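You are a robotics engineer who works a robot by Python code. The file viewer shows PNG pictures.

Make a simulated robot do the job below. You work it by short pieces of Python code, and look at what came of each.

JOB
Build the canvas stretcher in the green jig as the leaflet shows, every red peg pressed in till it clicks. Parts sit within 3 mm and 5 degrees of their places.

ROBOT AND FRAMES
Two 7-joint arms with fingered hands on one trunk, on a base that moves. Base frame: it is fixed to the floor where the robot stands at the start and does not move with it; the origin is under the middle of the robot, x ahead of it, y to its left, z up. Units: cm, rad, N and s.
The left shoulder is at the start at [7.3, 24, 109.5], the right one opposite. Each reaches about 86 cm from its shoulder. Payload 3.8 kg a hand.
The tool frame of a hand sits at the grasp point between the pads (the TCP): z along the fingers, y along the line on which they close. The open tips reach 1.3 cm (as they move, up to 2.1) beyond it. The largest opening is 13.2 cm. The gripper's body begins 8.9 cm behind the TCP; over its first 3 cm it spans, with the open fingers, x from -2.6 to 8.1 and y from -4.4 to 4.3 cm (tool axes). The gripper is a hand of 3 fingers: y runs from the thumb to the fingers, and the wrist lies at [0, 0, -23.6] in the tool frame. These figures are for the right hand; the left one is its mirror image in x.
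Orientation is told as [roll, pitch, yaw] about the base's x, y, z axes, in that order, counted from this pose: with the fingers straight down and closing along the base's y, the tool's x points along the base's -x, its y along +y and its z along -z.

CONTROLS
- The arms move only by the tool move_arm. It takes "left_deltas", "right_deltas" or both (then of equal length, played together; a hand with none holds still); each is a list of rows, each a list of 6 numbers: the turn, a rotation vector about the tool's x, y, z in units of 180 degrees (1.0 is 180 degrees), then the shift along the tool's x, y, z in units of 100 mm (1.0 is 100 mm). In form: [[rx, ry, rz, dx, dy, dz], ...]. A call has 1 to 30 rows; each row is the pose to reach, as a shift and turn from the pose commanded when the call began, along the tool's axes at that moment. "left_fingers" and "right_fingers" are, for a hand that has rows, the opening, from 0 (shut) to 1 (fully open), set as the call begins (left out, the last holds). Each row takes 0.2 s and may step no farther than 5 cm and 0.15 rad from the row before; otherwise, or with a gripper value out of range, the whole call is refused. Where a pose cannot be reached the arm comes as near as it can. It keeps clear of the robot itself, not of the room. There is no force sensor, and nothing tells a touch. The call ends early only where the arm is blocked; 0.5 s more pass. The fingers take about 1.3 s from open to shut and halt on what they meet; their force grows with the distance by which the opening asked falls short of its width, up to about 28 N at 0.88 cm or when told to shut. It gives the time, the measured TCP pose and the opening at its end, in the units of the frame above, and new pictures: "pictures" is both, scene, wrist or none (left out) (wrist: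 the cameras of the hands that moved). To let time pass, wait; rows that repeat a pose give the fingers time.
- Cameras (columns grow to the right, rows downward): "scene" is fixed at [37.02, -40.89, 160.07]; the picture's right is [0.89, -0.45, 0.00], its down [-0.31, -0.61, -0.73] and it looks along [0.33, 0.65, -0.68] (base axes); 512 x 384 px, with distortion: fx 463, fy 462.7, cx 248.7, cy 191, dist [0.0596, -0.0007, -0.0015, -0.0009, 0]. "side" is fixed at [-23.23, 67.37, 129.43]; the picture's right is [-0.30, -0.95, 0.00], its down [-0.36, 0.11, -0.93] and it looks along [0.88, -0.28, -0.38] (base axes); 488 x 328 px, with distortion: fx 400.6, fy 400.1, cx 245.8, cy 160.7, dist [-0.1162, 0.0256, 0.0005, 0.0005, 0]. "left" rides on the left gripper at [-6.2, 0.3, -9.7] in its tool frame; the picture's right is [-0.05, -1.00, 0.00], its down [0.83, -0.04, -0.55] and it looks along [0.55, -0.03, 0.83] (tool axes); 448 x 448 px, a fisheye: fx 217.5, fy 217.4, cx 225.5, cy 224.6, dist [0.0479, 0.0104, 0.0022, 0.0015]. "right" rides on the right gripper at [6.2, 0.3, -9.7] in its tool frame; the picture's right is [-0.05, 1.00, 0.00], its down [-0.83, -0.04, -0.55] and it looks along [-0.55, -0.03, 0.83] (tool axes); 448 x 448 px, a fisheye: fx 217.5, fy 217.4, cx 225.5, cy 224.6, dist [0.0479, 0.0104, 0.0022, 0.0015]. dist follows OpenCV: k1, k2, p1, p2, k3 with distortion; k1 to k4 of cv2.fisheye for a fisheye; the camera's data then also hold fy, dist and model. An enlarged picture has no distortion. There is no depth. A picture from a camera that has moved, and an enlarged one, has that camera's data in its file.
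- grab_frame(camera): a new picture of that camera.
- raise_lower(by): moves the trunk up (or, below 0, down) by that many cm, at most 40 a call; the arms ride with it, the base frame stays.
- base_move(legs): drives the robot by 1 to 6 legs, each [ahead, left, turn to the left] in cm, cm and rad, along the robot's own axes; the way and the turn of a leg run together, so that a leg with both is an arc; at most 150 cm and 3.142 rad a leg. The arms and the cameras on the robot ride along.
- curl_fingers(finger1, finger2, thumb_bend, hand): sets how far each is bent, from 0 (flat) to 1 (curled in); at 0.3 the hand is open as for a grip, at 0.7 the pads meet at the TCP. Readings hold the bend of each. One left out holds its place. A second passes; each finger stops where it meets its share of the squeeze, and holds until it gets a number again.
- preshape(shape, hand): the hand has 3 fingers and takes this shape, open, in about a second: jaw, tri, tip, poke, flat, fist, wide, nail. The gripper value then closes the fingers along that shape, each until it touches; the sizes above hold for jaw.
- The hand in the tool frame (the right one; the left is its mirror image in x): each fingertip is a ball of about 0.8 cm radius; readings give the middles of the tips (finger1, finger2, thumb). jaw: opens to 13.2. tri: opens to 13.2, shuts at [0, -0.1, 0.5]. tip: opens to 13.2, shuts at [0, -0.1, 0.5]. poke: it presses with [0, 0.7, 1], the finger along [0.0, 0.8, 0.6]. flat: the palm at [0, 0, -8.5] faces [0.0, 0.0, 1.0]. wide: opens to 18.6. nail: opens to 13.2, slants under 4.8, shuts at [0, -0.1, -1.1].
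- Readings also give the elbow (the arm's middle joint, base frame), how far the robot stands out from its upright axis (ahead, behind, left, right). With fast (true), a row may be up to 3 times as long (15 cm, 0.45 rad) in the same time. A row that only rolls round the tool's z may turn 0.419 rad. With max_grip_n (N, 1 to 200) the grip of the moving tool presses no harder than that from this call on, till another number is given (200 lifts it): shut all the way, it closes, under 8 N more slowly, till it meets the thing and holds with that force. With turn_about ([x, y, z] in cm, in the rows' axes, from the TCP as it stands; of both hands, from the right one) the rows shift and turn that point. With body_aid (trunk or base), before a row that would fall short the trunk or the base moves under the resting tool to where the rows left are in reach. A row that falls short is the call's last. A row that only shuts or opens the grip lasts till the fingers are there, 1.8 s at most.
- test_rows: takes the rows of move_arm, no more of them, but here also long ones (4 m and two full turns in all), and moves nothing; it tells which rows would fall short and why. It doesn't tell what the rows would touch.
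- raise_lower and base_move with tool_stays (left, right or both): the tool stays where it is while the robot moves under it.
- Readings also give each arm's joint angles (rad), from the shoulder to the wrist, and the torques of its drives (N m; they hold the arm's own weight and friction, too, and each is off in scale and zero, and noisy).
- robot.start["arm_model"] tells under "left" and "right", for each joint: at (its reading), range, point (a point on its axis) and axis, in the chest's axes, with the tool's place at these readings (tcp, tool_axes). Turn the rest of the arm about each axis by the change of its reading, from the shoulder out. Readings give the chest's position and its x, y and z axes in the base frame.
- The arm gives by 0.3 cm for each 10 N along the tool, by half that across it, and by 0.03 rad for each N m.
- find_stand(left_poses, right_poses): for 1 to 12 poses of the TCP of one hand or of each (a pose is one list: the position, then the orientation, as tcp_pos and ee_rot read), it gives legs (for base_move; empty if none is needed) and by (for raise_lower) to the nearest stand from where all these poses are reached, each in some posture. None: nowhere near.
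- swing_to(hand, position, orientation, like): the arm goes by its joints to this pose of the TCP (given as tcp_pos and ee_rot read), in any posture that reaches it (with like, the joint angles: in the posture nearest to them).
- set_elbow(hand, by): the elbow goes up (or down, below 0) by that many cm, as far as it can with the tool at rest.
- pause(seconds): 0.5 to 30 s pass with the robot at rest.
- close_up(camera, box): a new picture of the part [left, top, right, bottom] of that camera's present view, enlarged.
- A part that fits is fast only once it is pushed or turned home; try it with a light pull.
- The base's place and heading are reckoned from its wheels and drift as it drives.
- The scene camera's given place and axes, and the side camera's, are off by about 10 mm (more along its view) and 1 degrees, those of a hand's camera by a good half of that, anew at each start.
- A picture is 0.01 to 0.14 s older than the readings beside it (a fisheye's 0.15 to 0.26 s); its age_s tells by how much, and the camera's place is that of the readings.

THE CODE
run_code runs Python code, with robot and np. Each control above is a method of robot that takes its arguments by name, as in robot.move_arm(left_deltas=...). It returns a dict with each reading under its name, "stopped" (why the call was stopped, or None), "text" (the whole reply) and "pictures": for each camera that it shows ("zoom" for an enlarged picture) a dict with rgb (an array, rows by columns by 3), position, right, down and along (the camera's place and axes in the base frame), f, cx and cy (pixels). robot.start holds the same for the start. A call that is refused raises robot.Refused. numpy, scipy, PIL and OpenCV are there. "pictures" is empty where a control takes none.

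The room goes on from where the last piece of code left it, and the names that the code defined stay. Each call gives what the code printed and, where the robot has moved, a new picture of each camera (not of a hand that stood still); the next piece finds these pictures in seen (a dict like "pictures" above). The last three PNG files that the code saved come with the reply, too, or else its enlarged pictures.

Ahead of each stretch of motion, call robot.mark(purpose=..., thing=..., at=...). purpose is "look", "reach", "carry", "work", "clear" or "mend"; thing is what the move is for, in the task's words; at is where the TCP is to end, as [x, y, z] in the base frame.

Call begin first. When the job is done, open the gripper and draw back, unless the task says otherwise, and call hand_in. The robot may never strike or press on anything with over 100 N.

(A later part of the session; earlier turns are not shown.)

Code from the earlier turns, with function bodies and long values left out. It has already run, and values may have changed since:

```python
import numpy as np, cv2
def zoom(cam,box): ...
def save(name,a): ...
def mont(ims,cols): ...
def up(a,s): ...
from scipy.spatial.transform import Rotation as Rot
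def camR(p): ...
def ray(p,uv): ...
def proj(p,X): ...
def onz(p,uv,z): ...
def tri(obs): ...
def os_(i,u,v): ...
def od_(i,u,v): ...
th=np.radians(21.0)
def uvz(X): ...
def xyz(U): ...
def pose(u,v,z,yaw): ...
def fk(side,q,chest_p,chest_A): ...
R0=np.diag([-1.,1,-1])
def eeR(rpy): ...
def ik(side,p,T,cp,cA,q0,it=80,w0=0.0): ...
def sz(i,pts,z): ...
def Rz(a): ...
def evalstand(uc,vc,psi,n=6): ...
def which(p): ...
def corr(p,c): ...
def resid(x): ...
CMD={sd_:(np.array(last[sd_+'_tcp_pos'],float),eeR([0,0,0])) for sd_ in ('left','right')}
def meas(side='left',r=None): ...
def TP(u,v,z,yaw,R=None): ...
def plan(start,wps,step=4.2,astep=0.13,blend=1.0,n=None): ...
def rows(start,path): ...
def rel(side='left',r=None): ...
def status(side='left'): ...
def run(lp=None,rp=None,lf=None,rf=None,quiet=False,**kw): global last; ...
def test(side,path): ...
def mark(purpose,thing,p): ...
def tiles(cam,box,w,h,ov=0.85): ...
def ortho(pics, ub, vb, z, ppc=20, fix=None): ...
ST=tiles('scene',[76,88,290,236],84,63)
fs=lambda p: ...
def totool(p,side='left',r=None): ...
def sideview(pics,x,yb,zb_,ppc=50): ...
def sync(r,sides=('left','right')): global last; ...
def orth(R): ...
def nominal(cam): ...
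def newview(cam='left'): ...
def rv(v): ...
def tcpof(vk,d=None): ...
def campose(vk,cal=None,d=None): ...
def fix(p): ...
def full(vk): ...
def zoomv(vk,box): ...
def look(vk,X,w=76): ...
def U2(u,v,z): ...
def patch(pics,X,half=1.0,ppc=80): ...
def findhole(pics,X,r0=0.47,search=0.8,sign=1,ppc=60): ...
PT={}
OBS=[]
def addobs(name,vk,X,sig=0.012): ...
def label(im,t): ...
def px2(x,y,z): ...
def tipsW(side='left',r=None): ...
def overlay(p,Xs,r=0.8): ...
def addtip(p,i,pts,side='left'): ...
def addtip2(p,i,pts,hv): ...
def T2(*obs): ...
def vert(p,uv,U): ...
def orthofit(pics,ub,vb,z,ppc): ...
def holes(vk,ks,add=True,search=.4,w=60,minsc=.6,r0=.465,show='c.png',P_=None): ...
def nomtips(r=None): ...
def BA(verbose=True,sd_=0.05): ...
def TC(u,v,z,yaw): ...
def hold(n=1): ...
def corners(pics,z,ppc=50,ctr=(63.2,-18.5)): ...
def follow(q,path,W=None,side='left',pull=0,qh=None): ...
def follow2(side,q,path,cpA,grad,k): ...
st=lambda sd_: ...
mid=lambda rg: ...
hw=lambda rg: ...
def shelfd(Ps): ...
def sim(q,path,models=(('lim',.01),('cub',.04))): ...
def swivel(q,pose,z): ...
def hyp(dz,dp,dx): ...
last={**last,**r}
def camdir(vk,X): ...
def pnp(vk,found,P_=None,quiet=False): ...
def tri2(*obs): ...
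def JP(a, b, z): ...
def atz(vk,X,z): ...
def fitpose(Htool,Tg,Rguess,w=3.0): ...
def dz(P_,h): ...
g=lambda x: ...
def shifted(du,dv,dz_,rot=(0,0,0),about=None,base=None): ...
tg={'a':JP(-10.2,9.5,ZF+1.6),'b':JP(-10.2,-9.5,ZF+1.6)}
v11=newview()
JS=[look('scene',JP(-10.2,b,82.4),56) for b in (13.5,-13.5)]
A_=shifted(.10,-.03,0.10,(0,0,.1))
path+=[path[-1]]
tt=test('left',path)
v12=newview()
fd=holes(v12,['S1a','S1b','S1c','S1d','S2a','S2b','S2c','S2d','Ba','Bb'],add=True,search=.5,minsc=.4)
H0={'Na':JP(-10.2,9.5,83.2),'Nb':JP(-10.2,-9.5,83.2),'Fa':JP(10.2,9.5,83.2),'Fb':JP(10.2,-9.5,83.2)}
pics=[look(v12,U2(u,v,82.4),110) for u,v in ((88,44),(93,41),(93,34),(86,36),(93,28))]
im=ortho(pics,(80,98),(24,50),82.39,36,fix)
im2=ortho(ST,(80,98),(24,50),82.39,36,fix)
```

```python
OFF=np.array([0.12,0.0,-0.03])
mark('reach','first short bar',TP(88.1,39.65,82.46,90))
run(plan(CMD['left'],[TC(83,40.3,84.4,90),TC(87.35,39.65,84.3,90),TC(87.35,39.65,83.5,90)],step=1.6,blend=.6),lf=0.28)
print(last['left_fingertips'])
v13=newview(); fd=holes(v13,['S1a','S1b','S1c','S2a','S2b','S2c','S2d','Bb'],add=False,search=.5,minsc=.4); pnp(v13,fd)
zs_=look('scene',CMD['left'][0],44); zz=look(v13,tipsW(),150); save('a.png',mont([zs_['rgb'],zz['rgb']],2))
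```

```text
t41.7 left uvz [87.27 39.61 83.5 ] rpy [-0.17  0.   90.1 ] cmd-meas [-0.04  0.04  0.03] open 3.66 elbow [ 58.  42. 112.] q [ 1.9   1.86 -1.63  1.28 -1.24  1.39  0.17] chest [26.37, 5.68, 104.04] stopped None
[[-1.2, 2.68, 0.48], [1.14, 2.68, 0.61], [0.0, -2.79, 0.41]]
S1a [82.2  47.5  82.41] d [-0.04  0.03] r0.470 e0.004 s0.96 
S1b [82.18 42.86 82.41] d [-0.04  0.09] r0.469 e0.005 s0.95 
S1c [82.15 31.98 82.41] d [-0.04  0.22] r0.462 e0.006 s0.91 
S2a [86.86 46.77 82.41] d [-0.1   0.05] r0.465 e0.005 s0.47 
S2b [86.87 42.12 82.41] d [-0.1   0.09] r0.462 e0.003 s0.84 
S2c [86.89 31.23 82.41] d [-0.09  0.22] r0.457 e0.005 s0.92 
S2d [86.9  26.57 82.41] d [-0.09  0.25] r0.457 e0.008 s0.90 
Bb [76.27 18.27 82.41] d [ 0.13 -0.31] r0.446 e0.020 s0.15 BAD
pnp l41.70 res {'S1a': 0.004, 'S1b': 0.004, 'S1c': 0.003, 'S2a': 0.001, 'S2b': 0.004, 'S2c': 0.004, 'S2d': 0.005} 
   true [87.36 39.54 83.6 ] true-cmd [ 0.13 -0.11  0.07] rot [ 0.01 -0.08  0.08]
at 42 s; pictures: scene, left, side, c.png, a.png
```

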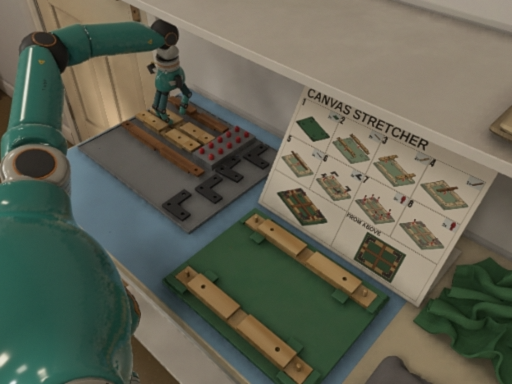

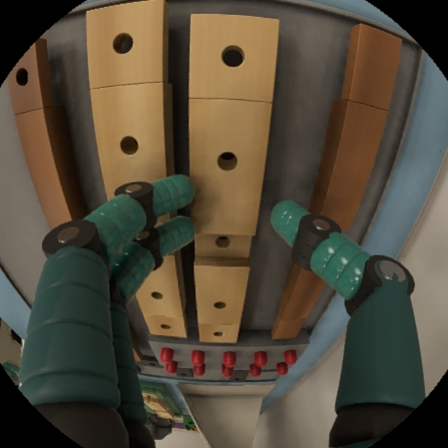

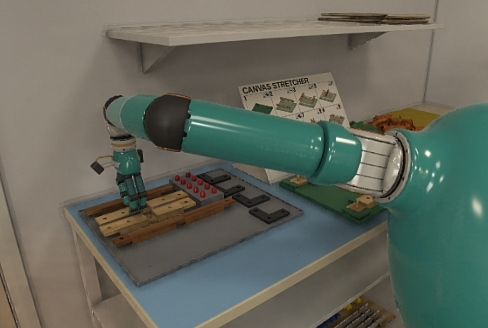

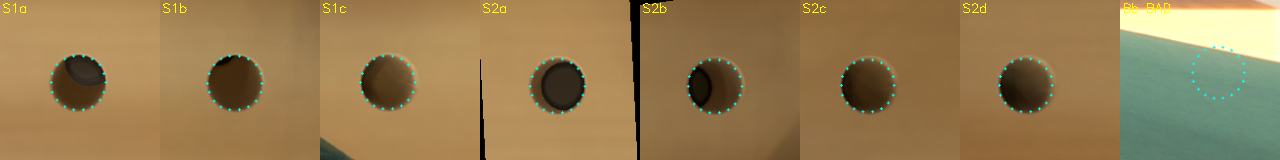

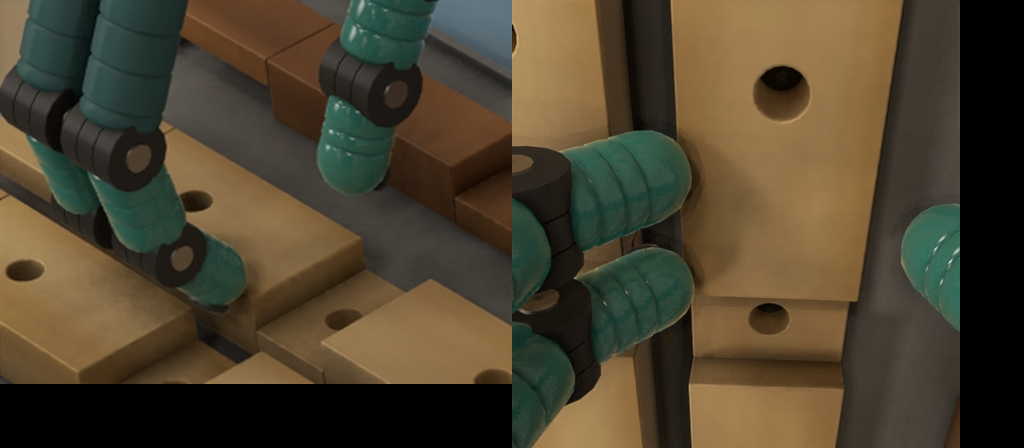

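```python
A_=shifted(.1,.08,-.14); B_=shifted(1.25,.08,-.16)
run([A_]+plan(A_,[B_],n=4))
v14=newview(); fd=holes(v14,['S1a','S1b','S1c'],add=False,search=.5,minsc=.4,show=None); pnp(v14,fd)
H0={k:PT[k]+xyz([1.1,0,0])[0] for k in ('S2a','S2b','S2c','S2d')}; h1=holes(v14,list(H0),add=False,P_=H0,search=.9,minsc=.3)
```

```text
t42.9 left uvz [88.44 39.8  83.46] rpy [-0.06 -0.11 90.1 ] cmd-meas [ 0.04 -0.07 -0.09] open 3.72 elbow [ 59.  41. 111.] q [ 1.89  1.82 -1.63  1.21 -1.23  1.4   0.14] chest [26.37, 5.68, 104.04] stopped None
S1a [82.22 47.5  82.41] d [-0.02  0.03] r0.479 e0.004 s0.96 
S1b [82.21 42.77 82.41] d [-0.01  0.  ] r0.478 e0.005 s0.96 
S1c [82.19 31.72 82.41] d [ 0.   -0.04] r0.469 e0.007 s0.84 
pnp l42.90 res {'S1a': 0.002, 'S1b': 0.002, 'S1c': 0.002} 
   true [88.42 39.78 83.41] true-cmd [-0.06  0.05  0.04] rot [ 0.07 -0.03  0.05]
S2a [88.91 46.6  82.41] d [ 0.86 -0.13] r0.467 e0.003 s0.45 
S2b [88.42 41.91 82.41] d [ 0.36 -0.11] r0.467 e0.004 s0.33 
S2c [87.29 30.97 82.41] d [-0.79 -0.05] r0.463 e0.005 s0.84 
S2d [89.1  27.02 82.41] d [1.01 0.7 ] r0.419 e0.009 s0.25 BAD
at 43 s; pictures: scene, left, side, c.png
```

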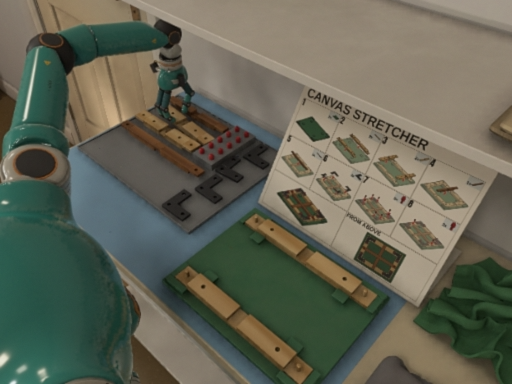

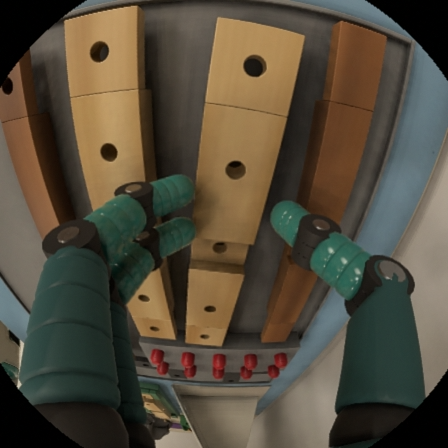

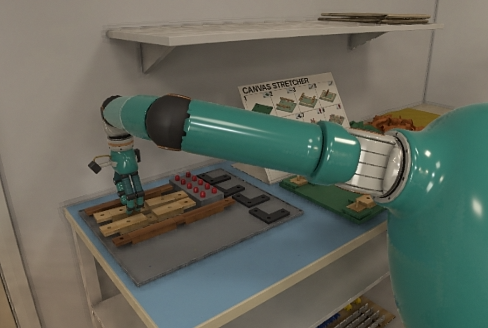

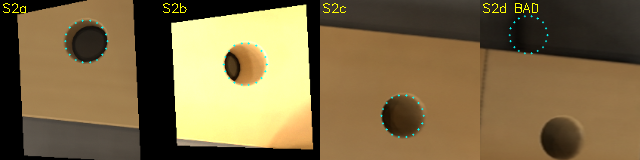

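```python
OFF=np.array([0.04,0.03,0.04])
A_=TC(88.17,39.7,83.38,84.1); B_=TC(88.19,39.7,82.48,84.1)
run(plan(CMD['left'],[A_],n=2)+plan(A_,[B_],n=4),quiet=True)
run(hold(4),lf=0); print(last['left_fingertips'])
v15=newview(); fd=holes(v15,['S1a','S1b','S1c','S1d'],add=False,search=.5,minsc=.4,show='a.png'); pnp(v15,fd)
H0=dict(h1); H0['S2d']=h1['S2c']+(h1['S2b']-h1['S2a']); h1=holes(v15,list(H0),add=False,P_=H0,search=.6,minsc=.25)
t,T=tcpof(v15); HB={k[-1]:T.T@(h1[k]-t) for k in h1}; print(HB)
```

```text
t45.8 left uvz [88.29 39.65 82.47] rpy [-0.06 -0.11 84.25] cmd-meas [-0.14  0.02 -0.03] open 3.1 elbow [ 58.  41. 111.] q [ 1.86  1.82 -1.63  1.23 -1.23  1.36  0.05] chest [26.37, 5.68, 104.04] stopped None
[[-1.23, 2.31, 0.44], [1.21, 2.27, 0.48], [0.0, -2.41, 0.36]]
S1a [82.28 47.49 82.41] d [0.04 0.02] r0.478 e0.004 s0.95 
S1b [82.26 42.78 82.41] d [0.04 0.01] r0.476 e0.005 s0.89 
S1c [82.23 31.76 82.41] d [ 0.05 -0.  ] r0.468 e0.007 s0.91 
S1d [82.22 27.06 82.41] d [0.05 0.  ] r0.466 e0.008 s0.89 
pnp l45.80 res {'S1a': 0.002, 'S1b': 0.003, 'S1c': 0.002, 'S1d': 0.001} 
   true [88.24 39.64 82.46] true-cmd [ 0.09 -0.03  0.02] rot [ 0.08 -0.05  0.12]
S2a [88.99 46.61 82.41] d [0.08 0.01] r0.474 e0.003 s0.45 
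S2b [88.49 41.88 82.41] d [ 0.06 -0.03] r0.471 e0.004 s0.27 
S2c [87.32 30.91 82.41] d [ 0.03 -0.05] r0.464 e0.005 s0.93 
S2d [86.82 26.25 82.41] d [ 0.02 -0.03] r0.464 e0.006 s0.92 
{'a': array([-7.01, -0.04,  0.06]), 'b': array([-2.26, -0.02,  0.05]), 'c': array([8.77, 0.05, 0.03]), 'd': array([13.46,  0.07,  0.03])}
at 46 s; pictures: scene, left, side, a.png, c.png
```

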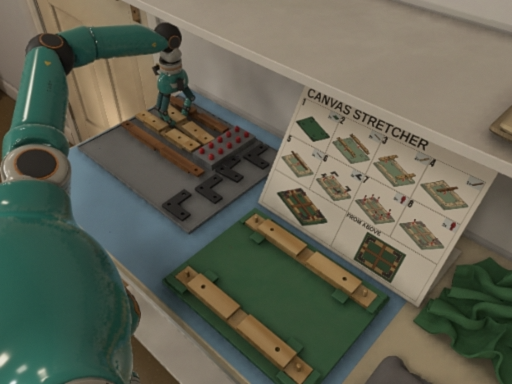

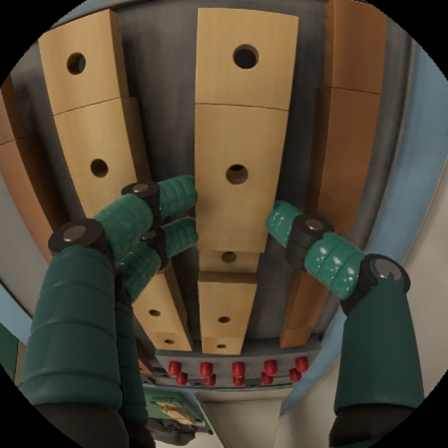

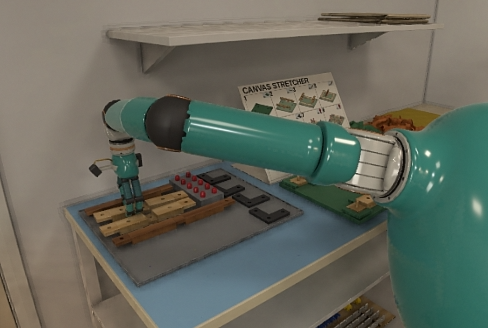

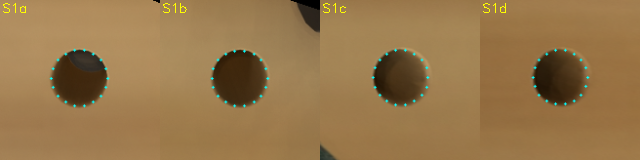

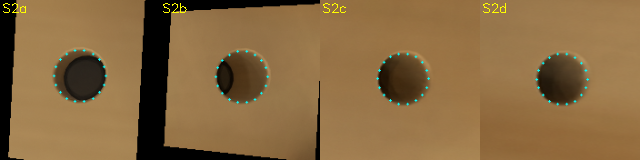

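```python
H0={'Na':JP(-10.2,9.5,83.2),'Nb':JP(-10.2,-9.5,83.2),'Fa':JP(10.2,9.5,83.2),'Fb':JP(10.2,-9.5,83.2)}
OBS[:]=[o for o in OBS if o['n'] not in H0]
for k in H0: PT.pop(k,None)
fs_=holes('scene',list(H0),P_=H0,show=None,add=True)
def dowels():
    o={}
    for b in 'FN':
        a_,b_=PT[b+'a'],PT[b+'b']; m=(a_+b_)/2; e=(a_-b_)/np.linalg.norm(a_-b_); o[b+'L']=m+14.2*e; o[b+'R']=m-14.2*e
    return o
DW=dowels(); print({k:uvz(X)[0] for k,X in DW.items()})
def dowelpic(vk,ks,z=84.0,w=40):
    ims=[]
    for k in ks:
        X=DW[k].copy(); X[2]=z; im=patch([look(vk,X,w)],X,1.0,120); cv2.circle(im,(120,120),int(.27*120),(0,255,255),1); ims.append(label(im,k))
    return ims
save('a.png',mont(dowelpic('scene',list(DW)),4))
p,R=fitpose([HB['a'],HB['d']+[0,0,.08]],[DW['FR'],DW['NR']],Rz(th)@R0); print(uvz(p),Rot.from_matrix(Rz(-th)@R@R0.T).as_euler('xyz',degrees=True))
goal=(p-xyz([0,0.03,0])[0],R)
mark('carry','first short bar',goal)
path=plan(CMD['left'],[TC(88,39.7,87.3,84),TC(78,30,87.5,68),TC(68,2,87.5,25),dz(goal,4.2),dz(goal,1.95)],blend=1.3); path+=[path[-1]]; sim(last['left_joint angles'],path); tt=test('left',path); print(tt)
if 'every row' in tt: run(path)
```

```text
Na [52.91 -8.99 83.2 ] d [-0.05  0.08] r0.467 e0.001 s0.92 
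Nb [ 52.86 -28.    83.2 ] d [-0.03  0.06] r0.468 e0.002 s0.93 
Fa [73.38 -9.13 83.2 ] d [0.01 0.  ] r0.466 e0.003 s0.90 
Fb [ 73.31 -28.16  83.2 ] d [ 0.02 -0.02] r0.466 e0.003 s0.92 
{'FL': array([73.39, -4.45, 83.2 ]), 'FR': array([ 73.3 , -32.85,  83.2 ]), 'NL': array([52.93, -4.29, 83.2 ]), 'NR': array([ 52.85, -32.69,  83.2 ])}
[[ 66.3  -32.79  83.27]] [ 0.    0.13 -0.13]
   lim min dist 10.1 at row 4/23 elbow [ 52.  44. 113.] end elbow [ 65.  -3. 109.] q [ 2.24  0.32 -1.4   1.11 -1.41  1.55  0.06]
   cub min dist 10.1 at row 4/23 elbow [ 52.  44. 113.] end elbow [ 65.  -3. 109.] q [ 2.24  0.31 -1.39  1.11 -1.42  1.56  0.06]
every row is in reach
left 
t50.7 left uvz [ 66.19 -32.7   85.38] rpy [ 0.17  0.06 -0.43] cmd-meas [ 0.11 -0.12 -0.16] open 3.05 elbow [ 65.  -3. 110.] q [ 2.3   0.32 -1.47  1.11 -1.34  1.51  0.06] chest [26.35, 5.77, 103.66] stopped None
at 51 s; pictures: scene, left, side, a.png
```

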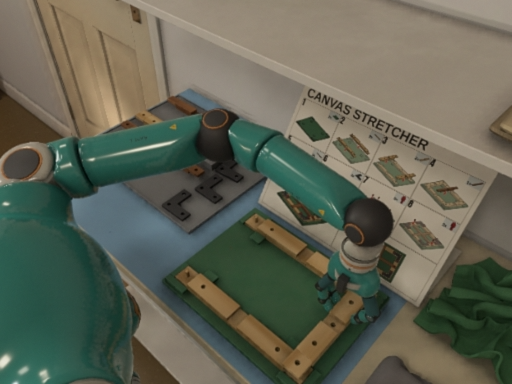

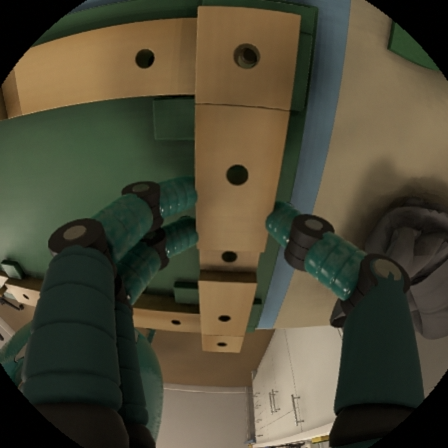

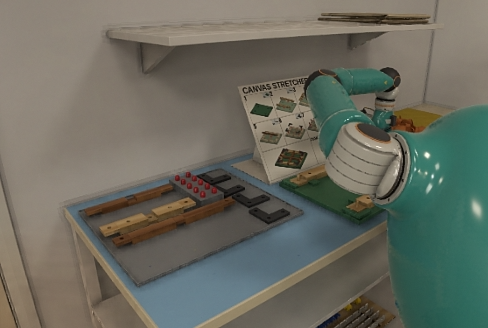

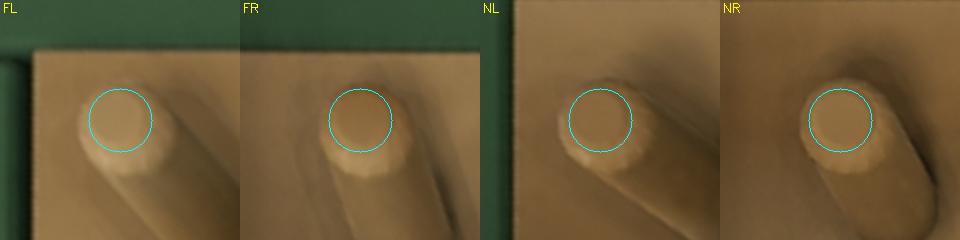

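```python
v16=newview(); fd=holes(v16,['Fb','Nb','Na'],add=True,search=.5,minsc=.4,show=None); pnp(v16,fd)
t,T=tcpof(v16); H0={k:t+T@HB[k] for k in HB}
h1=holes(v16,list(HB),add=False,P_=H0,search=.4,show='b.png',minsc=.2); h2=holes('scene',list(HB),add=False,P_=H0,search=.4,show=None)
for k in h1:
    if k in h2: X,e=tri2((v16,h1[k]),('scene',h2[k])); print(k,uvz(X)[0],e,'tool',T.T@(X-t))
X=DW['FR']+[0,0,.8]; pz=look(v16,X,50); im=patch([pz],X,1.0,160); cv2.circle(im,(160,160),int(.24*160),(0,255,255),1)
zs_=look('scene',DW['NR']+[0,0,1],50)
save('a.png',mont([pz['rgb'],im,zs_['rgb']],3))
```

```text
Fb [ 73.53 -28.28  83.2 ] d [ 0.22 -0.13] r0.477 e0.004 s0.91 
Nb [ 52.97 -28.09  83.2 ] d [ 0.1  -0.09] r0.478 e0.004 s0.92 
Na [53.14 -9.   83.2 ] d [ 0.22 -0.01] r0.476 e0.003 s0.83 
pnp l50.70 res {'Fb': 0.006, 'Nb': 0.02, 'Na': 0.014} 
   true [ 66.   -32.57  85.3 ] true-cmd [-0.3   0.25  0.08] rot [ 0.22  0.01 -0.11]
a [ 73.03 -32.66  85.23] d [ 0.02 -0.02] r0.475 e0.004 s0.36 
b [ 68.23 -32.62  85.25] d [-0.03 -0.03] r0.481 e0.002 s0.88 
c [ 57.43 -32.5   85.29] d [ 0.2  -0.01] r0.464 e0.003 s0.89 
d [ 52.97 -32.45  85.31] d [ 0.43 -0.01] r0.455 e0.004 s0.89 
a [ 72.56 -32.33  85.23] d [-0.45  0.31] r0.430 e0.018 s0.18 BAD
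b [ 68.3  -32.62  85.25] d [ 0.04 -0.03] r0.470 e0.003 s0.93 
c [ 57.15 -32.57  85.29] d [-0.08 -0.08] r0.467 e0.001 s0.93 
d [ 52.41 -32.55  85.31] d [-0.13 -0.1 ] r0.467 e0.002 s0.90 
b [ 68.26 -32.63  85.3 ] 0.013086109015670358 tool [-2.26 -0.05 -0.01]
c [ 57.21 -32.52  85.15] 0.013240063851367815 tool [8.79 0.01 0.17]
d [ 52.51 -32.48  85.09] 0.01214268416556585 tool [13.49  0.03  0.25]
at 51 s; pictures: b.png, a.png
```

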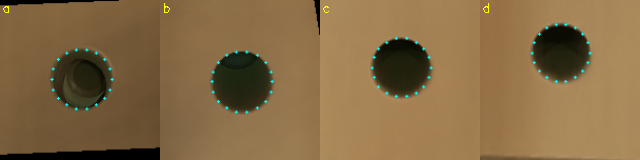

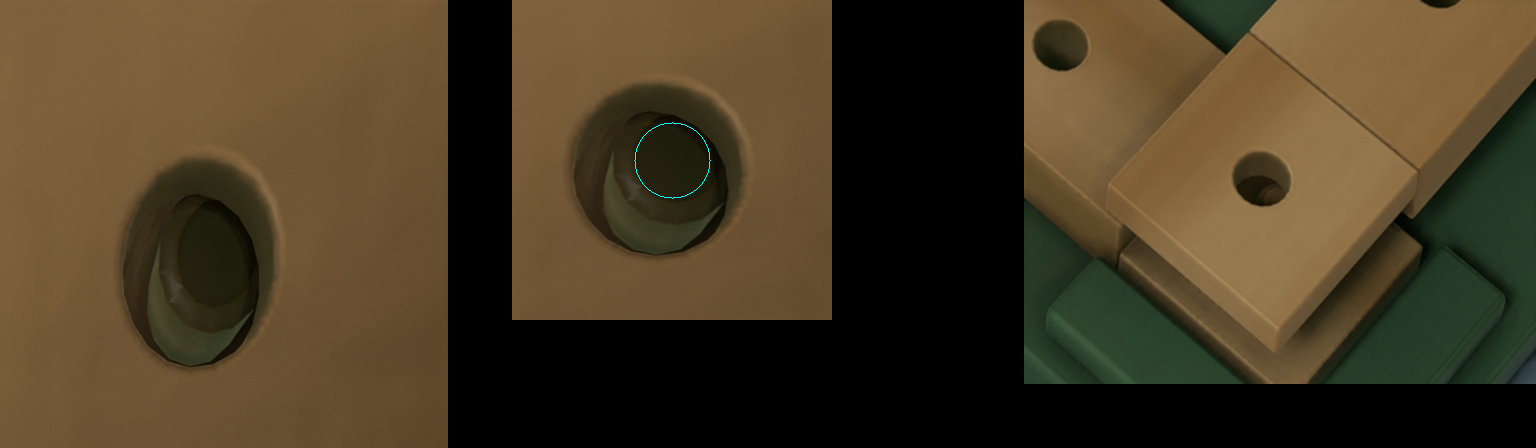

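```python
def heldnow(vk,lm,HB,sc_keys=None,show=None):
    fd=holes(vk,lm,add=False,search=.5,minsc=.4,show=None); pnp(vk,fd)
    t,T=tcpof(vk); H0={k:t+T@HB[k] for k in HB}
    h1=holes(vk,list(HB),add=False,P_=H0,search=.35,show=show,minsc=.2); h2=holes('scene',sc_keys or list(HB),add=False,P_=H0,search=.35,show=None)
    out={}
    for k in h1:
        if k in h2: X,e=tri2((vk,h1[k]),('scene',h2[k])); out[k]=X; print(' ==',k,uvz(X)[0],'e%.3f'%e,'tool',T.T@(X-t))
    return out,h1,h2
HB['a'][2]=-.08; HB['b'][2]=0; HB['c'][2]=.17; HB['d'][2]=.25
A_=shifted(.30,-.19,-.1,(0,.72,0),U2(62.8,-32.6,85.2))
run(plan(CMD['left'],[A_],n=2)+plan(A_,[dz(A_,-.35)],n=2)+[dz(A_,-.35)])
v17=newview(); out,h1,h2=heldnow(v17,['Fb','Nb','Na'],HB,['b','c','d'])
pz=look(v17,DW['FR']+[0,0,.8],50); zs_=look('scene',DW['NR']+[0,0,1],50); save('a.png',mont([pz['rgb'],zs_['rgb']],2))
```

```text
t51.7 left uvz [ 66.46 -33.15  84.78] rpy [ 0.29  0.57 -0.2 ] cmd-meas [ 0.14  0.14 -0.05] open 3.05 elbow [ 65.  -3. 110.] q [ 2.29  0.3  -1.47  1.07 -1.33  1.52  0.03] chest [26.34, 5.78, 103.67] stopped None
Fb [ 73.42 -28.36  83.2 ] d [ 0.11 -0.2 ] r0.473 e0.004 s0.92 
Nb [ 53.08 -28.26  83.2 ] d [ 0.22 -0.26] r0.472 e0.004 s0.92 
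Na [53.09 -9.27 83.2 ] d [ 0.18 -0.28] r0.476 e0.003 s0.87 
pnp l51.70 res {'Fb': 0.008, 'Nb': 0.019, 'Na': 0.01} 
   true [ 66.36 -32.93  84.8 ] true-cmd [-0.24  0.08  0.07] rot [ 0.2  -0.07 -0.07]
a [ 73.36 -33.    84.78] d [-0.   -0.01] r0.462 e0.002 s0.53 
b [ 68.61 -32.97  84.77] d [-0.01 -0.02] r0.480 e0.004 s0.89 
c [ 57.49 -32.86  84.75] d [-0.09 -0.01] r0.479 e0.005 s0.89 
d [ 52.73 -32.82  84.73] d [-0.17 -0.  ] r0.476 e0.005 s0.88 
b [ 68.68 -32.95  84.77] d [0.06 0.01] r0.467 e0.002 s0.91 
c [ 57.64 -32.83  84.75] d [0.06 0.03] r0.467 e0.003 s0.91 
d [ 52.93 -32.78  84.73] d [0.04 0.04] r0.466 e0.002 s0.85 
 == b [ 68.63 -32.96  84.83] e0.001 tool [-2.28 -0.03 -0.07]
 == c [ 57.61 -32.85  84.82] e0.007 tool [8.75 0.05 0.1 ]
 == d [ 52.9  -32.81  84.81] e0.008 tool [13.46  0.08  0.17]
at 52 s; pictures: scene, left, side, a.png
```

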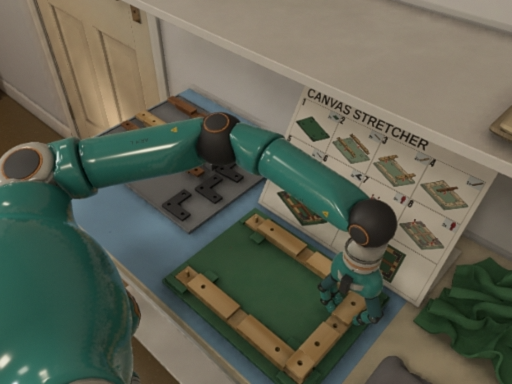

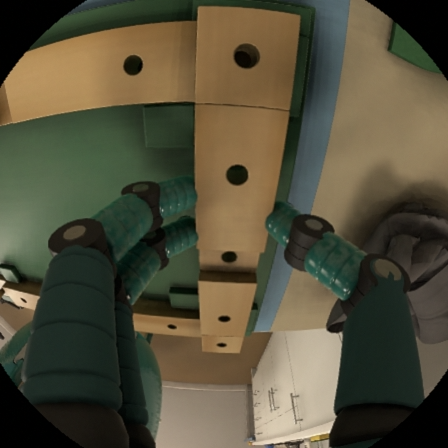

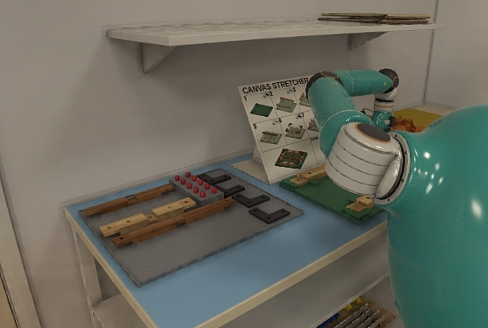

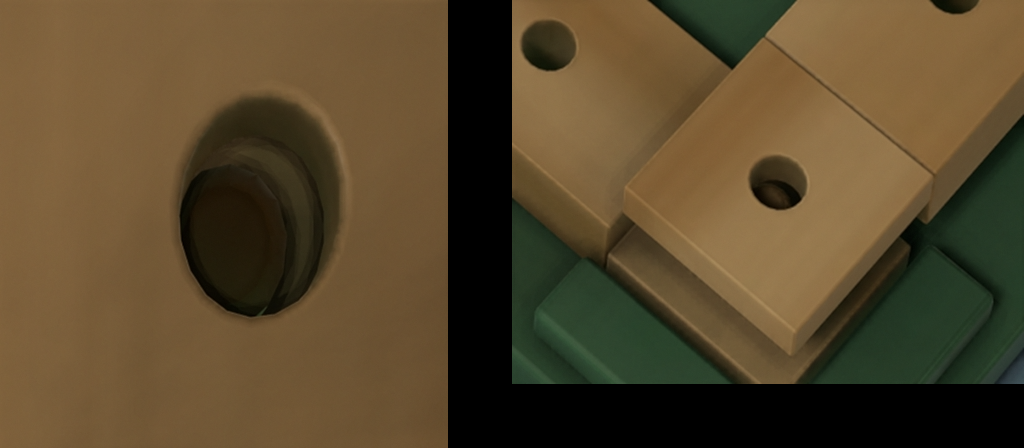

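```python
A_=shifted(-.05,.13,0)
B_=dz(A_,-1.7)
run([A_,A_,dz(A_,-.12),dz(A_,-.3)]+plan(dz(A_,-.3),[B_],n=5)+[B_])
v18=newview(); out,h1,h2=heldnow(v18,['Fb','Nb','Na'],HB,['b','c','d'])
pz=look(v18,DW['FR']+[0,0,.8],120); zs_=look('scene',DW['NR']+[0,0,0],60); save('a.png',mont([pz['rgb'],zs_['rgb']],2))
```

```text
t53.8 left uvz [ 66.53 -32.82  83.83] rpy [ 0.11  0.4  -0.37] cmd-meas [ 0.02 -0.06 -0.8 ] open 3.15 elbow [ 65.  -3. 109.] q [ 2.27  0.3  -1.48  1.08 -1.35  1.5   0.04] chest [26.22, 5.91, 103.8] stopped None
Fb [ 73.54 -28.12  83.2 ] d [0.23 0.03] r0.478 e0.004 s0.89 
Nb [ 52.91 -27.9   83.2 ] d [0.05 0.1 ] r0.478 e0.004 s0.91 
Na [52.98 -8.64 83.2 ] d [0.07 0.35] r0.484 e0.004 s0.85 
pnp l53.80 res {'Fb': 0.001, 'Nb': 0.005, 'Na': 0.006} 
   true [ 66.35 -32.82  83.71] true-cmd [-0.2   0.06  0.68] rot [ 0.03 -0.25  0.03]
a [ 73.39 -32.93  83.72] d [ 0.03 -0.06] r0.480 e0.003 s0.57 
b [ 68.52 -32.89  83.69] d [-0.09 -0.05] r0.485 e0.001 s0.86 
c [ 57.87 -32.77  83.63] d [ 0.3  -0.01] r0.449 e0.006 s0.89 
d [ 52.87 -32.72  83.6 ] d [-0.02  0.01] r0.410 e0.012 s0.28 BAD
b [ 68.78 -32.82  83.69] d [0.17 0.02] r0.476 e0.003 s0.91 
c [ 57.5  -32.82  83.63] d [-0.07 -0.06] r0.470 e0.002 s0.92 
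d [ 52.74 -32.81  83.6 ] d [-0.15 -0.08] r0.484 e0.002 s0.54 BAD
 == b [ 68.62 -32.87  83.94] e0.005 tool [-2.27 -0.05 -0.25]
 == c [ 57.59 -32.78  83.46] e0.003 tool [8.76 0.03 0.35]
at 54 s; pictures: scene, left, side, a.png
```

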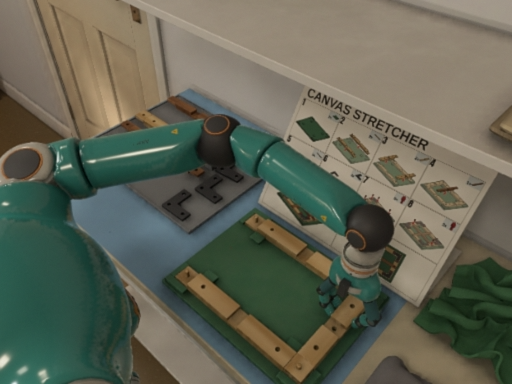

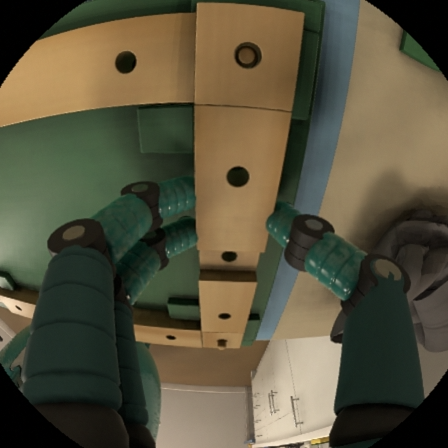

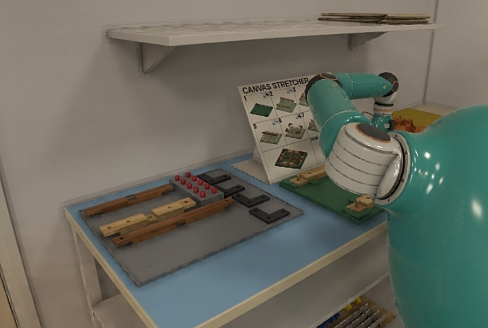

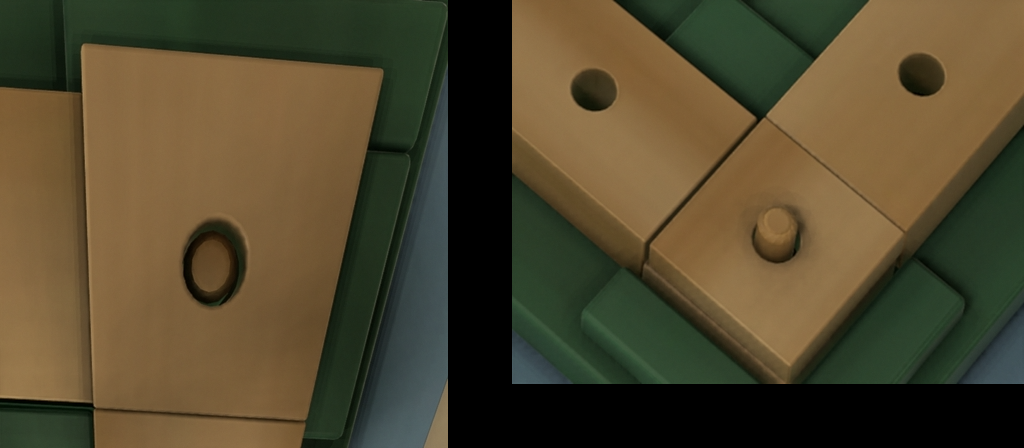

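```python
mark('mend','first short bar',CMD['left'])
A_=shifted(-.04,0,.55); B_=shifted(-.17,0,.55); C_=shifted(-.15,0,0)
run([A_,B_,B_,dz(B_,-.25),C_,C_])
v19=newview(); out,h1,h2=heldnow(v19,['Fb','Nb','Na'],HB,['b','c'])
pz=look(v19,DW['FR']+[0,0,.8],120); zs_=look('scene',DW['NR']+[0,0,0],60); save('a.png',mont([pz['rgb'],zs_['rgb']],2))
```

```text
t55.1 left uvz [ 66.5  -32.79  83.82] rpy [-0.    0.4  -0.37] cmd-meas [-0.1  -0.09 -0.79] open 3.15 elbow [ 65.  -3. 109.] q [ 2.27  0.31 -1.48  1.08 -1.35  1.5   0.04] chest [26.21, 5.91, 103.8] stopped None
Fb [ 73.53 -28.13  83.2 ] d [0.21 0.03] r0.476 e0.003 s0.88 
Nb [ 52.94 -27.92  83.2 ] d [0.08 0.08] r0.478 e0.004 s0.92 
Na [53.07 -8.73 83.2 ] d [0.15 0.25] r0.482 e0.003 s0.85 
pnp l55.10 res {'Fb': 0.004, 'Nb': 0.011, 'Na': 0.01} 
   true [ 66.33 -32.79  83.71] true-cmd [-0.07  0.09  0.68] rot [-0.02 -0.22  0.04]
a [ 73.37 -32.9   83.71] d [ 0.04 -0.06] r0.477 e0.003 s0.60 
b [ 68.5  -32.87  83.68] d [-0.08 -0.06] r0.485 e0.001 s0.86 
c [ 57.85 -32.75  83.63] d [ 0.3  -0.02] r0.449 e0.006 s0.88 
d [ 52.89 -32.73  83.6 ] d [ 0.03 -0.03] r0.411 e0.014 s0.28 BAD
b [ 68.75 -32.79  83.68] d [0.17 0.01] r0.475 e0.003 s0.91 
c [ 57.47 -32.8   83.63] d [-0.08 -0.07] r0.470 e0.003 s0.91 
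 == b [ 68.6  -32.85  83.92] e0.003 tool [-2.27 -0.06 -0.24]
 == c [ 57.56 -32.76  83.45] e0.006 tool [8.76 0.02 0.35]
at 55 s; pictures: scene, side, a.png
```

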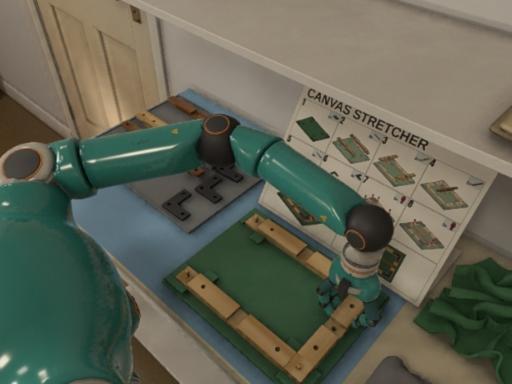

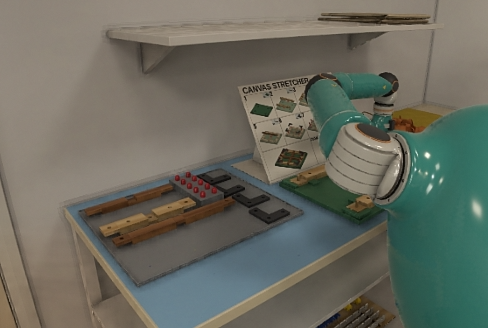

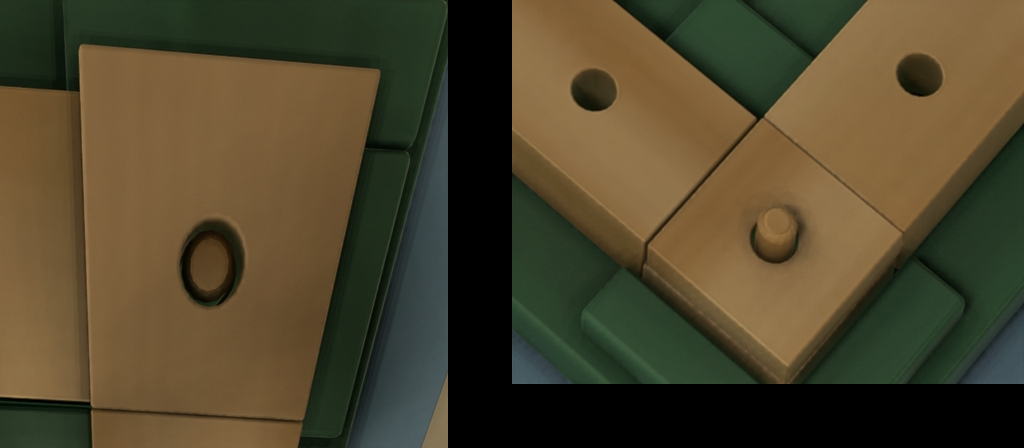

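```python
vr=newview('right')
pr=look(vr,DW['FR']+xyz([-1.5,-1,-.3])[0],40); ps=look('scene',DW['FR']+xyz([-1.5,0,0])[0],50); pl_=look(v19,DW['FR']+xyz([-1.8,1.8,0])[0],50); pl2=look(v19,DW['FR']+xyz([-1.8,-1.8,0])[0],50)
gm=lambda a:(255*(a/255.)**.6).astype(np.uint8)
save('a.png',mont([gm(p['rgb']) for p in (pr,ps,pl_,pl2)],2))
pz=[look(v19,DW['FR']+xyz([a,b,.5])[0],90) for a,b in ((0,1.2),(0,-1.2),(-2,1.5),(-2,-1.5))]
c=uvz(DW['FR'])[0]
ims=[]
for z in (84.05,83.2):
    im=gm(ortho(pz,(c[0]-3,c[0]+3),(c[1]-3,c[1]+3),z,80,fix))[:480,:480].copy()
    for d in (-1.8,1.8):
        k=int(240+d*80)
        for j in range(0,480,12): im[k,j:j+3]=(0,255,255); im[j:j+3,k]=(0,255,255)
    ims.append(im)
save('b.png',mont(ims,2))
```

```text
at 55 s; pictures: a.png, b.png
```

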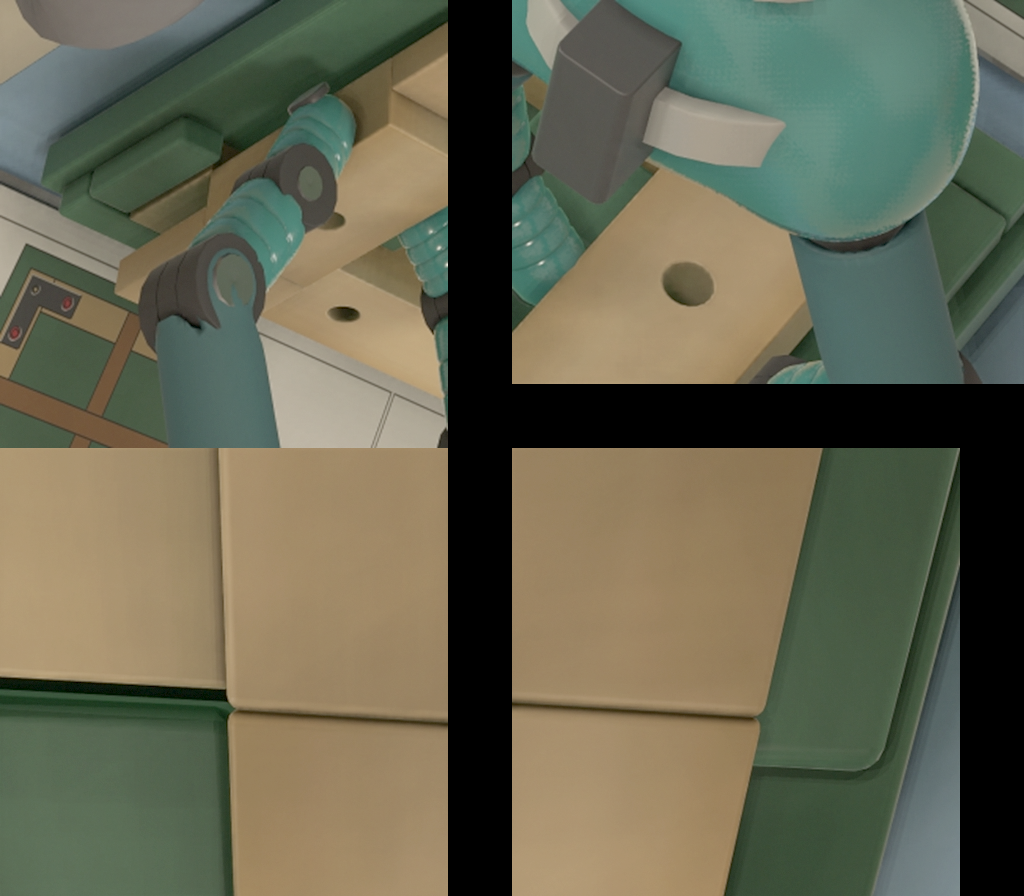

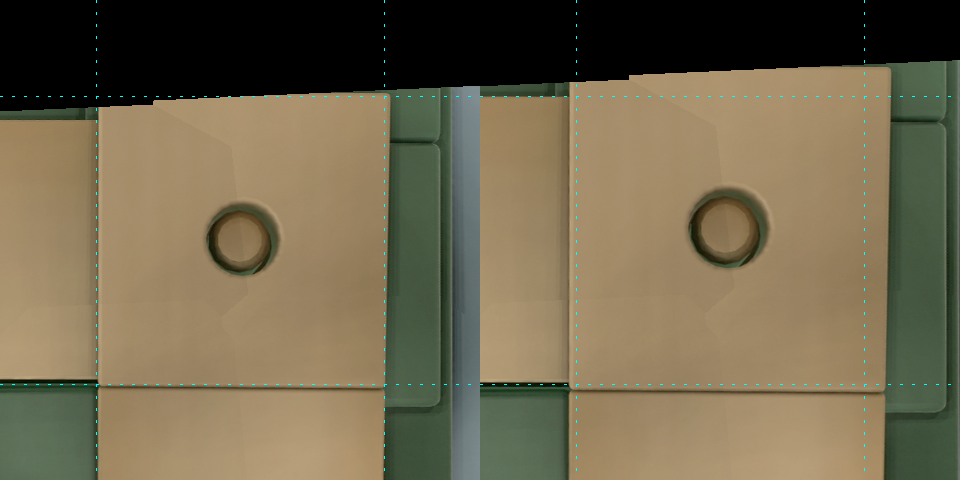

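```python
A_=shifted(0,0,.72,(0,1.4,0),U2(71.5,-32.85,83.2))
run(plan(CMD['left'],[A_],n=3)+[A_,A_])
v20=newview(); out,h1,h2=heldnow(v20,['Fb','Nb','Na'],HB,['b','c'])
pz=look(v20,DW['FR']+[0,0,.8],120); zs_=look('scene',DW['NR']+[0,0,0],60); save('a.png',mont([pz['rgb'],zs_['rgb']],2))
_=holes('scene',['Na','Nb','Fa'],add=False,show=None)
```

```text
t56.2 left uvz [ 66.49 -32.86  84.03] rpy [-0.11  2.18 -0.2 ] cmd-meas [-0.09 -0.02 -0.15] open 3.14 elbow [ 65.  -3. 109.] q [ 2.26  0.31 -1.47  1.07 -1.33  1.51  0.02] chest [26.41, 5.8, 103.7] stopped None
Fb [ 73.57 -28.17  83.2 ] d [ 0.25 -0.01] r0.481 e0.003 s0.87 
Nb [ 52.78 -28.04  83.2 ] d [-0.08 -0.04] r0.481 e0.004 s0.91 
Na [53.02 -8.81 83.2 ] d [0.11 0.17] r0.481 e0.004 s0.85 
pnp l56.20 res {'Fb': 0.014, 'Nb': 0.035, 'Na': 0.023} 
   true [ 66.27 -32.77  83.85] true-cmd [-0.13  0.11 -0.03] rot [0.03 0.04 0.05]
a [ 73.29 -32.85  83.65] d [ 0.02 -0.03] r0.497 e0.003 s0.49 
b [ 68.49 -32.82  83.76] d [-0.04 -0.04] r0.485 e0.004 s0.86 
c [ 57.6  -32.75  84.03] d [ 0.11 -0.03] r0.476 e0.005 s0.88 
d [ 53.08 -32.71  84.14] d [ 0.27 -0.03] r0.471 e0.005 s0.77 
b [ 68.58 -32.76  83.76] d [0.05 0.03] r0.465 e0.002 s0.90 
c [ 57.44 -32.72  84.03] d [-0.05 -0.01] r0.465 e0.003 s0.91 
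 == b [ 68.52 -32.8   83.85] e0.016 tool [-2.25 -0.03 -0.09]
 == c [ 57.48 -32.73  83.96] e0.024 tool [8.79 0.03 0.24]
Na [52.91 -8.99 83.2 ] d [-0. -0.] r0.468 e0.002 s0.92 
Nb [ 52.8 -28.   83.2] d [-0.06 -0.  ] r0.468 e0.002 s0.93 
Fa [73.37 -9.12 83.2 ] d [-0.    0.01] r0.466 e0.003 s0.90
at 56 s; pictures: scene, side, a.png
```

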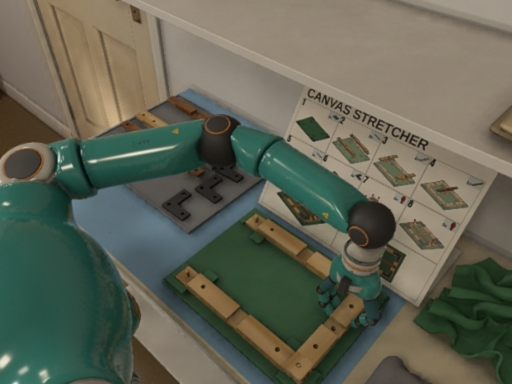

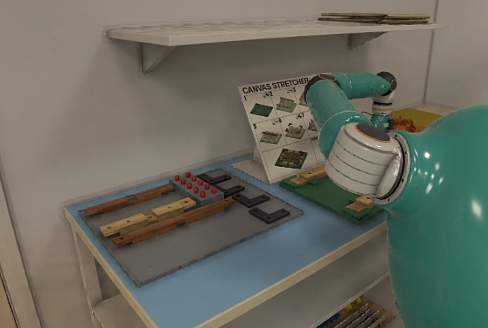

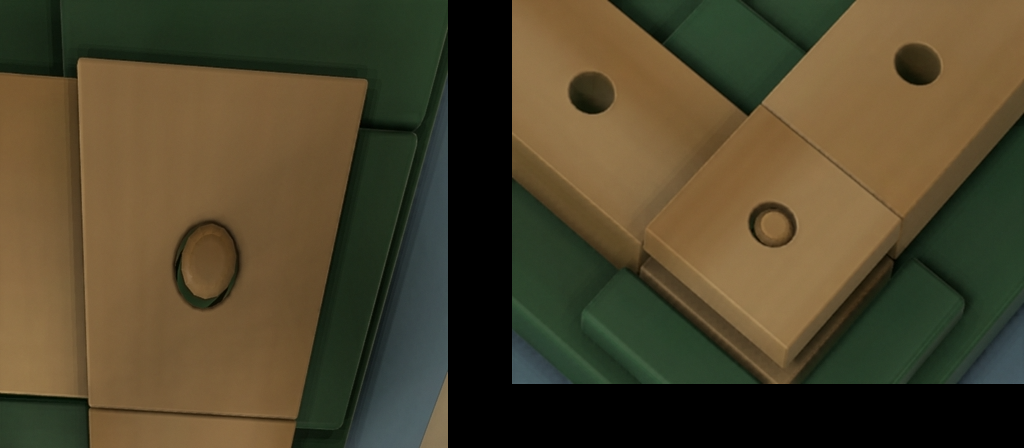

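```python
mark('work','first short bar',dz(CMD['left'],-.8))
A_=shifted(0.03,0,-.85,(0,-.55,0),U2(68,-32.85,83.5))
run(plan(CMD['left'],[A_],n=5)+[A_])
v21=newview(); out,h1,h2=heldnow(v21,['Fb','Nb','Na'],HB,['b','c'])
pz=look(v21,DW['FR']+[0,0,.8],120); zs_=look('scene',DW['NR']+[0,0,0],60); save('a.png',mont([pz['rgb'],zs_['rgb']],2))
```

```text
t57.5 left uvz [ 66.47 -32.99  83.15] rpy [ 0.06  1.55 -0.2 ] cmd-meas [-0.05  0.11 -0.14] open 3.14 elbow [ 65.  -3. 109.] q [ 2.26  0.31 -1.48  1.08 -1.35  1.49  0.03] chest [26.37, 5.8, 103.71] stopped None
Fb [ 73.53 -28.34  83.2 ] d [ 0.22 -0.18] r0.472 e0.004 s0.70 
Nb [ 52.98 -28.18  83.2 ] d [ 0.12 -0.18] r0.478 e0.004 s0.91 
Na [53.08 -8.98 83.2 ] d [0.17 0.01] r0.484 e0.004 s0.86 
pnp l57.50 res {'Fb': 0.012, 'Nb': 0.034, 'Na': 0.023} 
   true [ 66.27 -32.78  83.08] true-cmd [-0.15  0.1   0.07] rot [ 0.03 -0.02  0.12]
a [ 73.32 -32.86  82.95] d [ 0.04 -0.03] r0.517 e0.007 s0.24 BAD
b [ 68.49 -32.84  83.01] d [-0.04 -0.04] r0.484 e0.004 s0.86 
c [ 57.5  -32.78  83.16] d [-0.   -0.04] r0.478 e0.003 s0.88 
d [ 52.86 -32.76  83.22] d [ 0.05 -0.04] r0.491 e0.003 s0.65 
b [ 68.61 -32.79  83.01] d [0.08 0.  ] r0.469 e0.002 s0.91 
c [ 57.47 -32.75  83.16] d [-0.03 -0.02] r0.467 e0.002 s0.91 
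 == b [ 68.54 -32.83  83.12] e0.004 tool [-2.26 -0.04 -0.11]
 == c [ 57.47 -32.77  83.15] e0.016 tool [8.8  0.02 0.18]
at 58 s; pictures: scene, left, side, a.png
```

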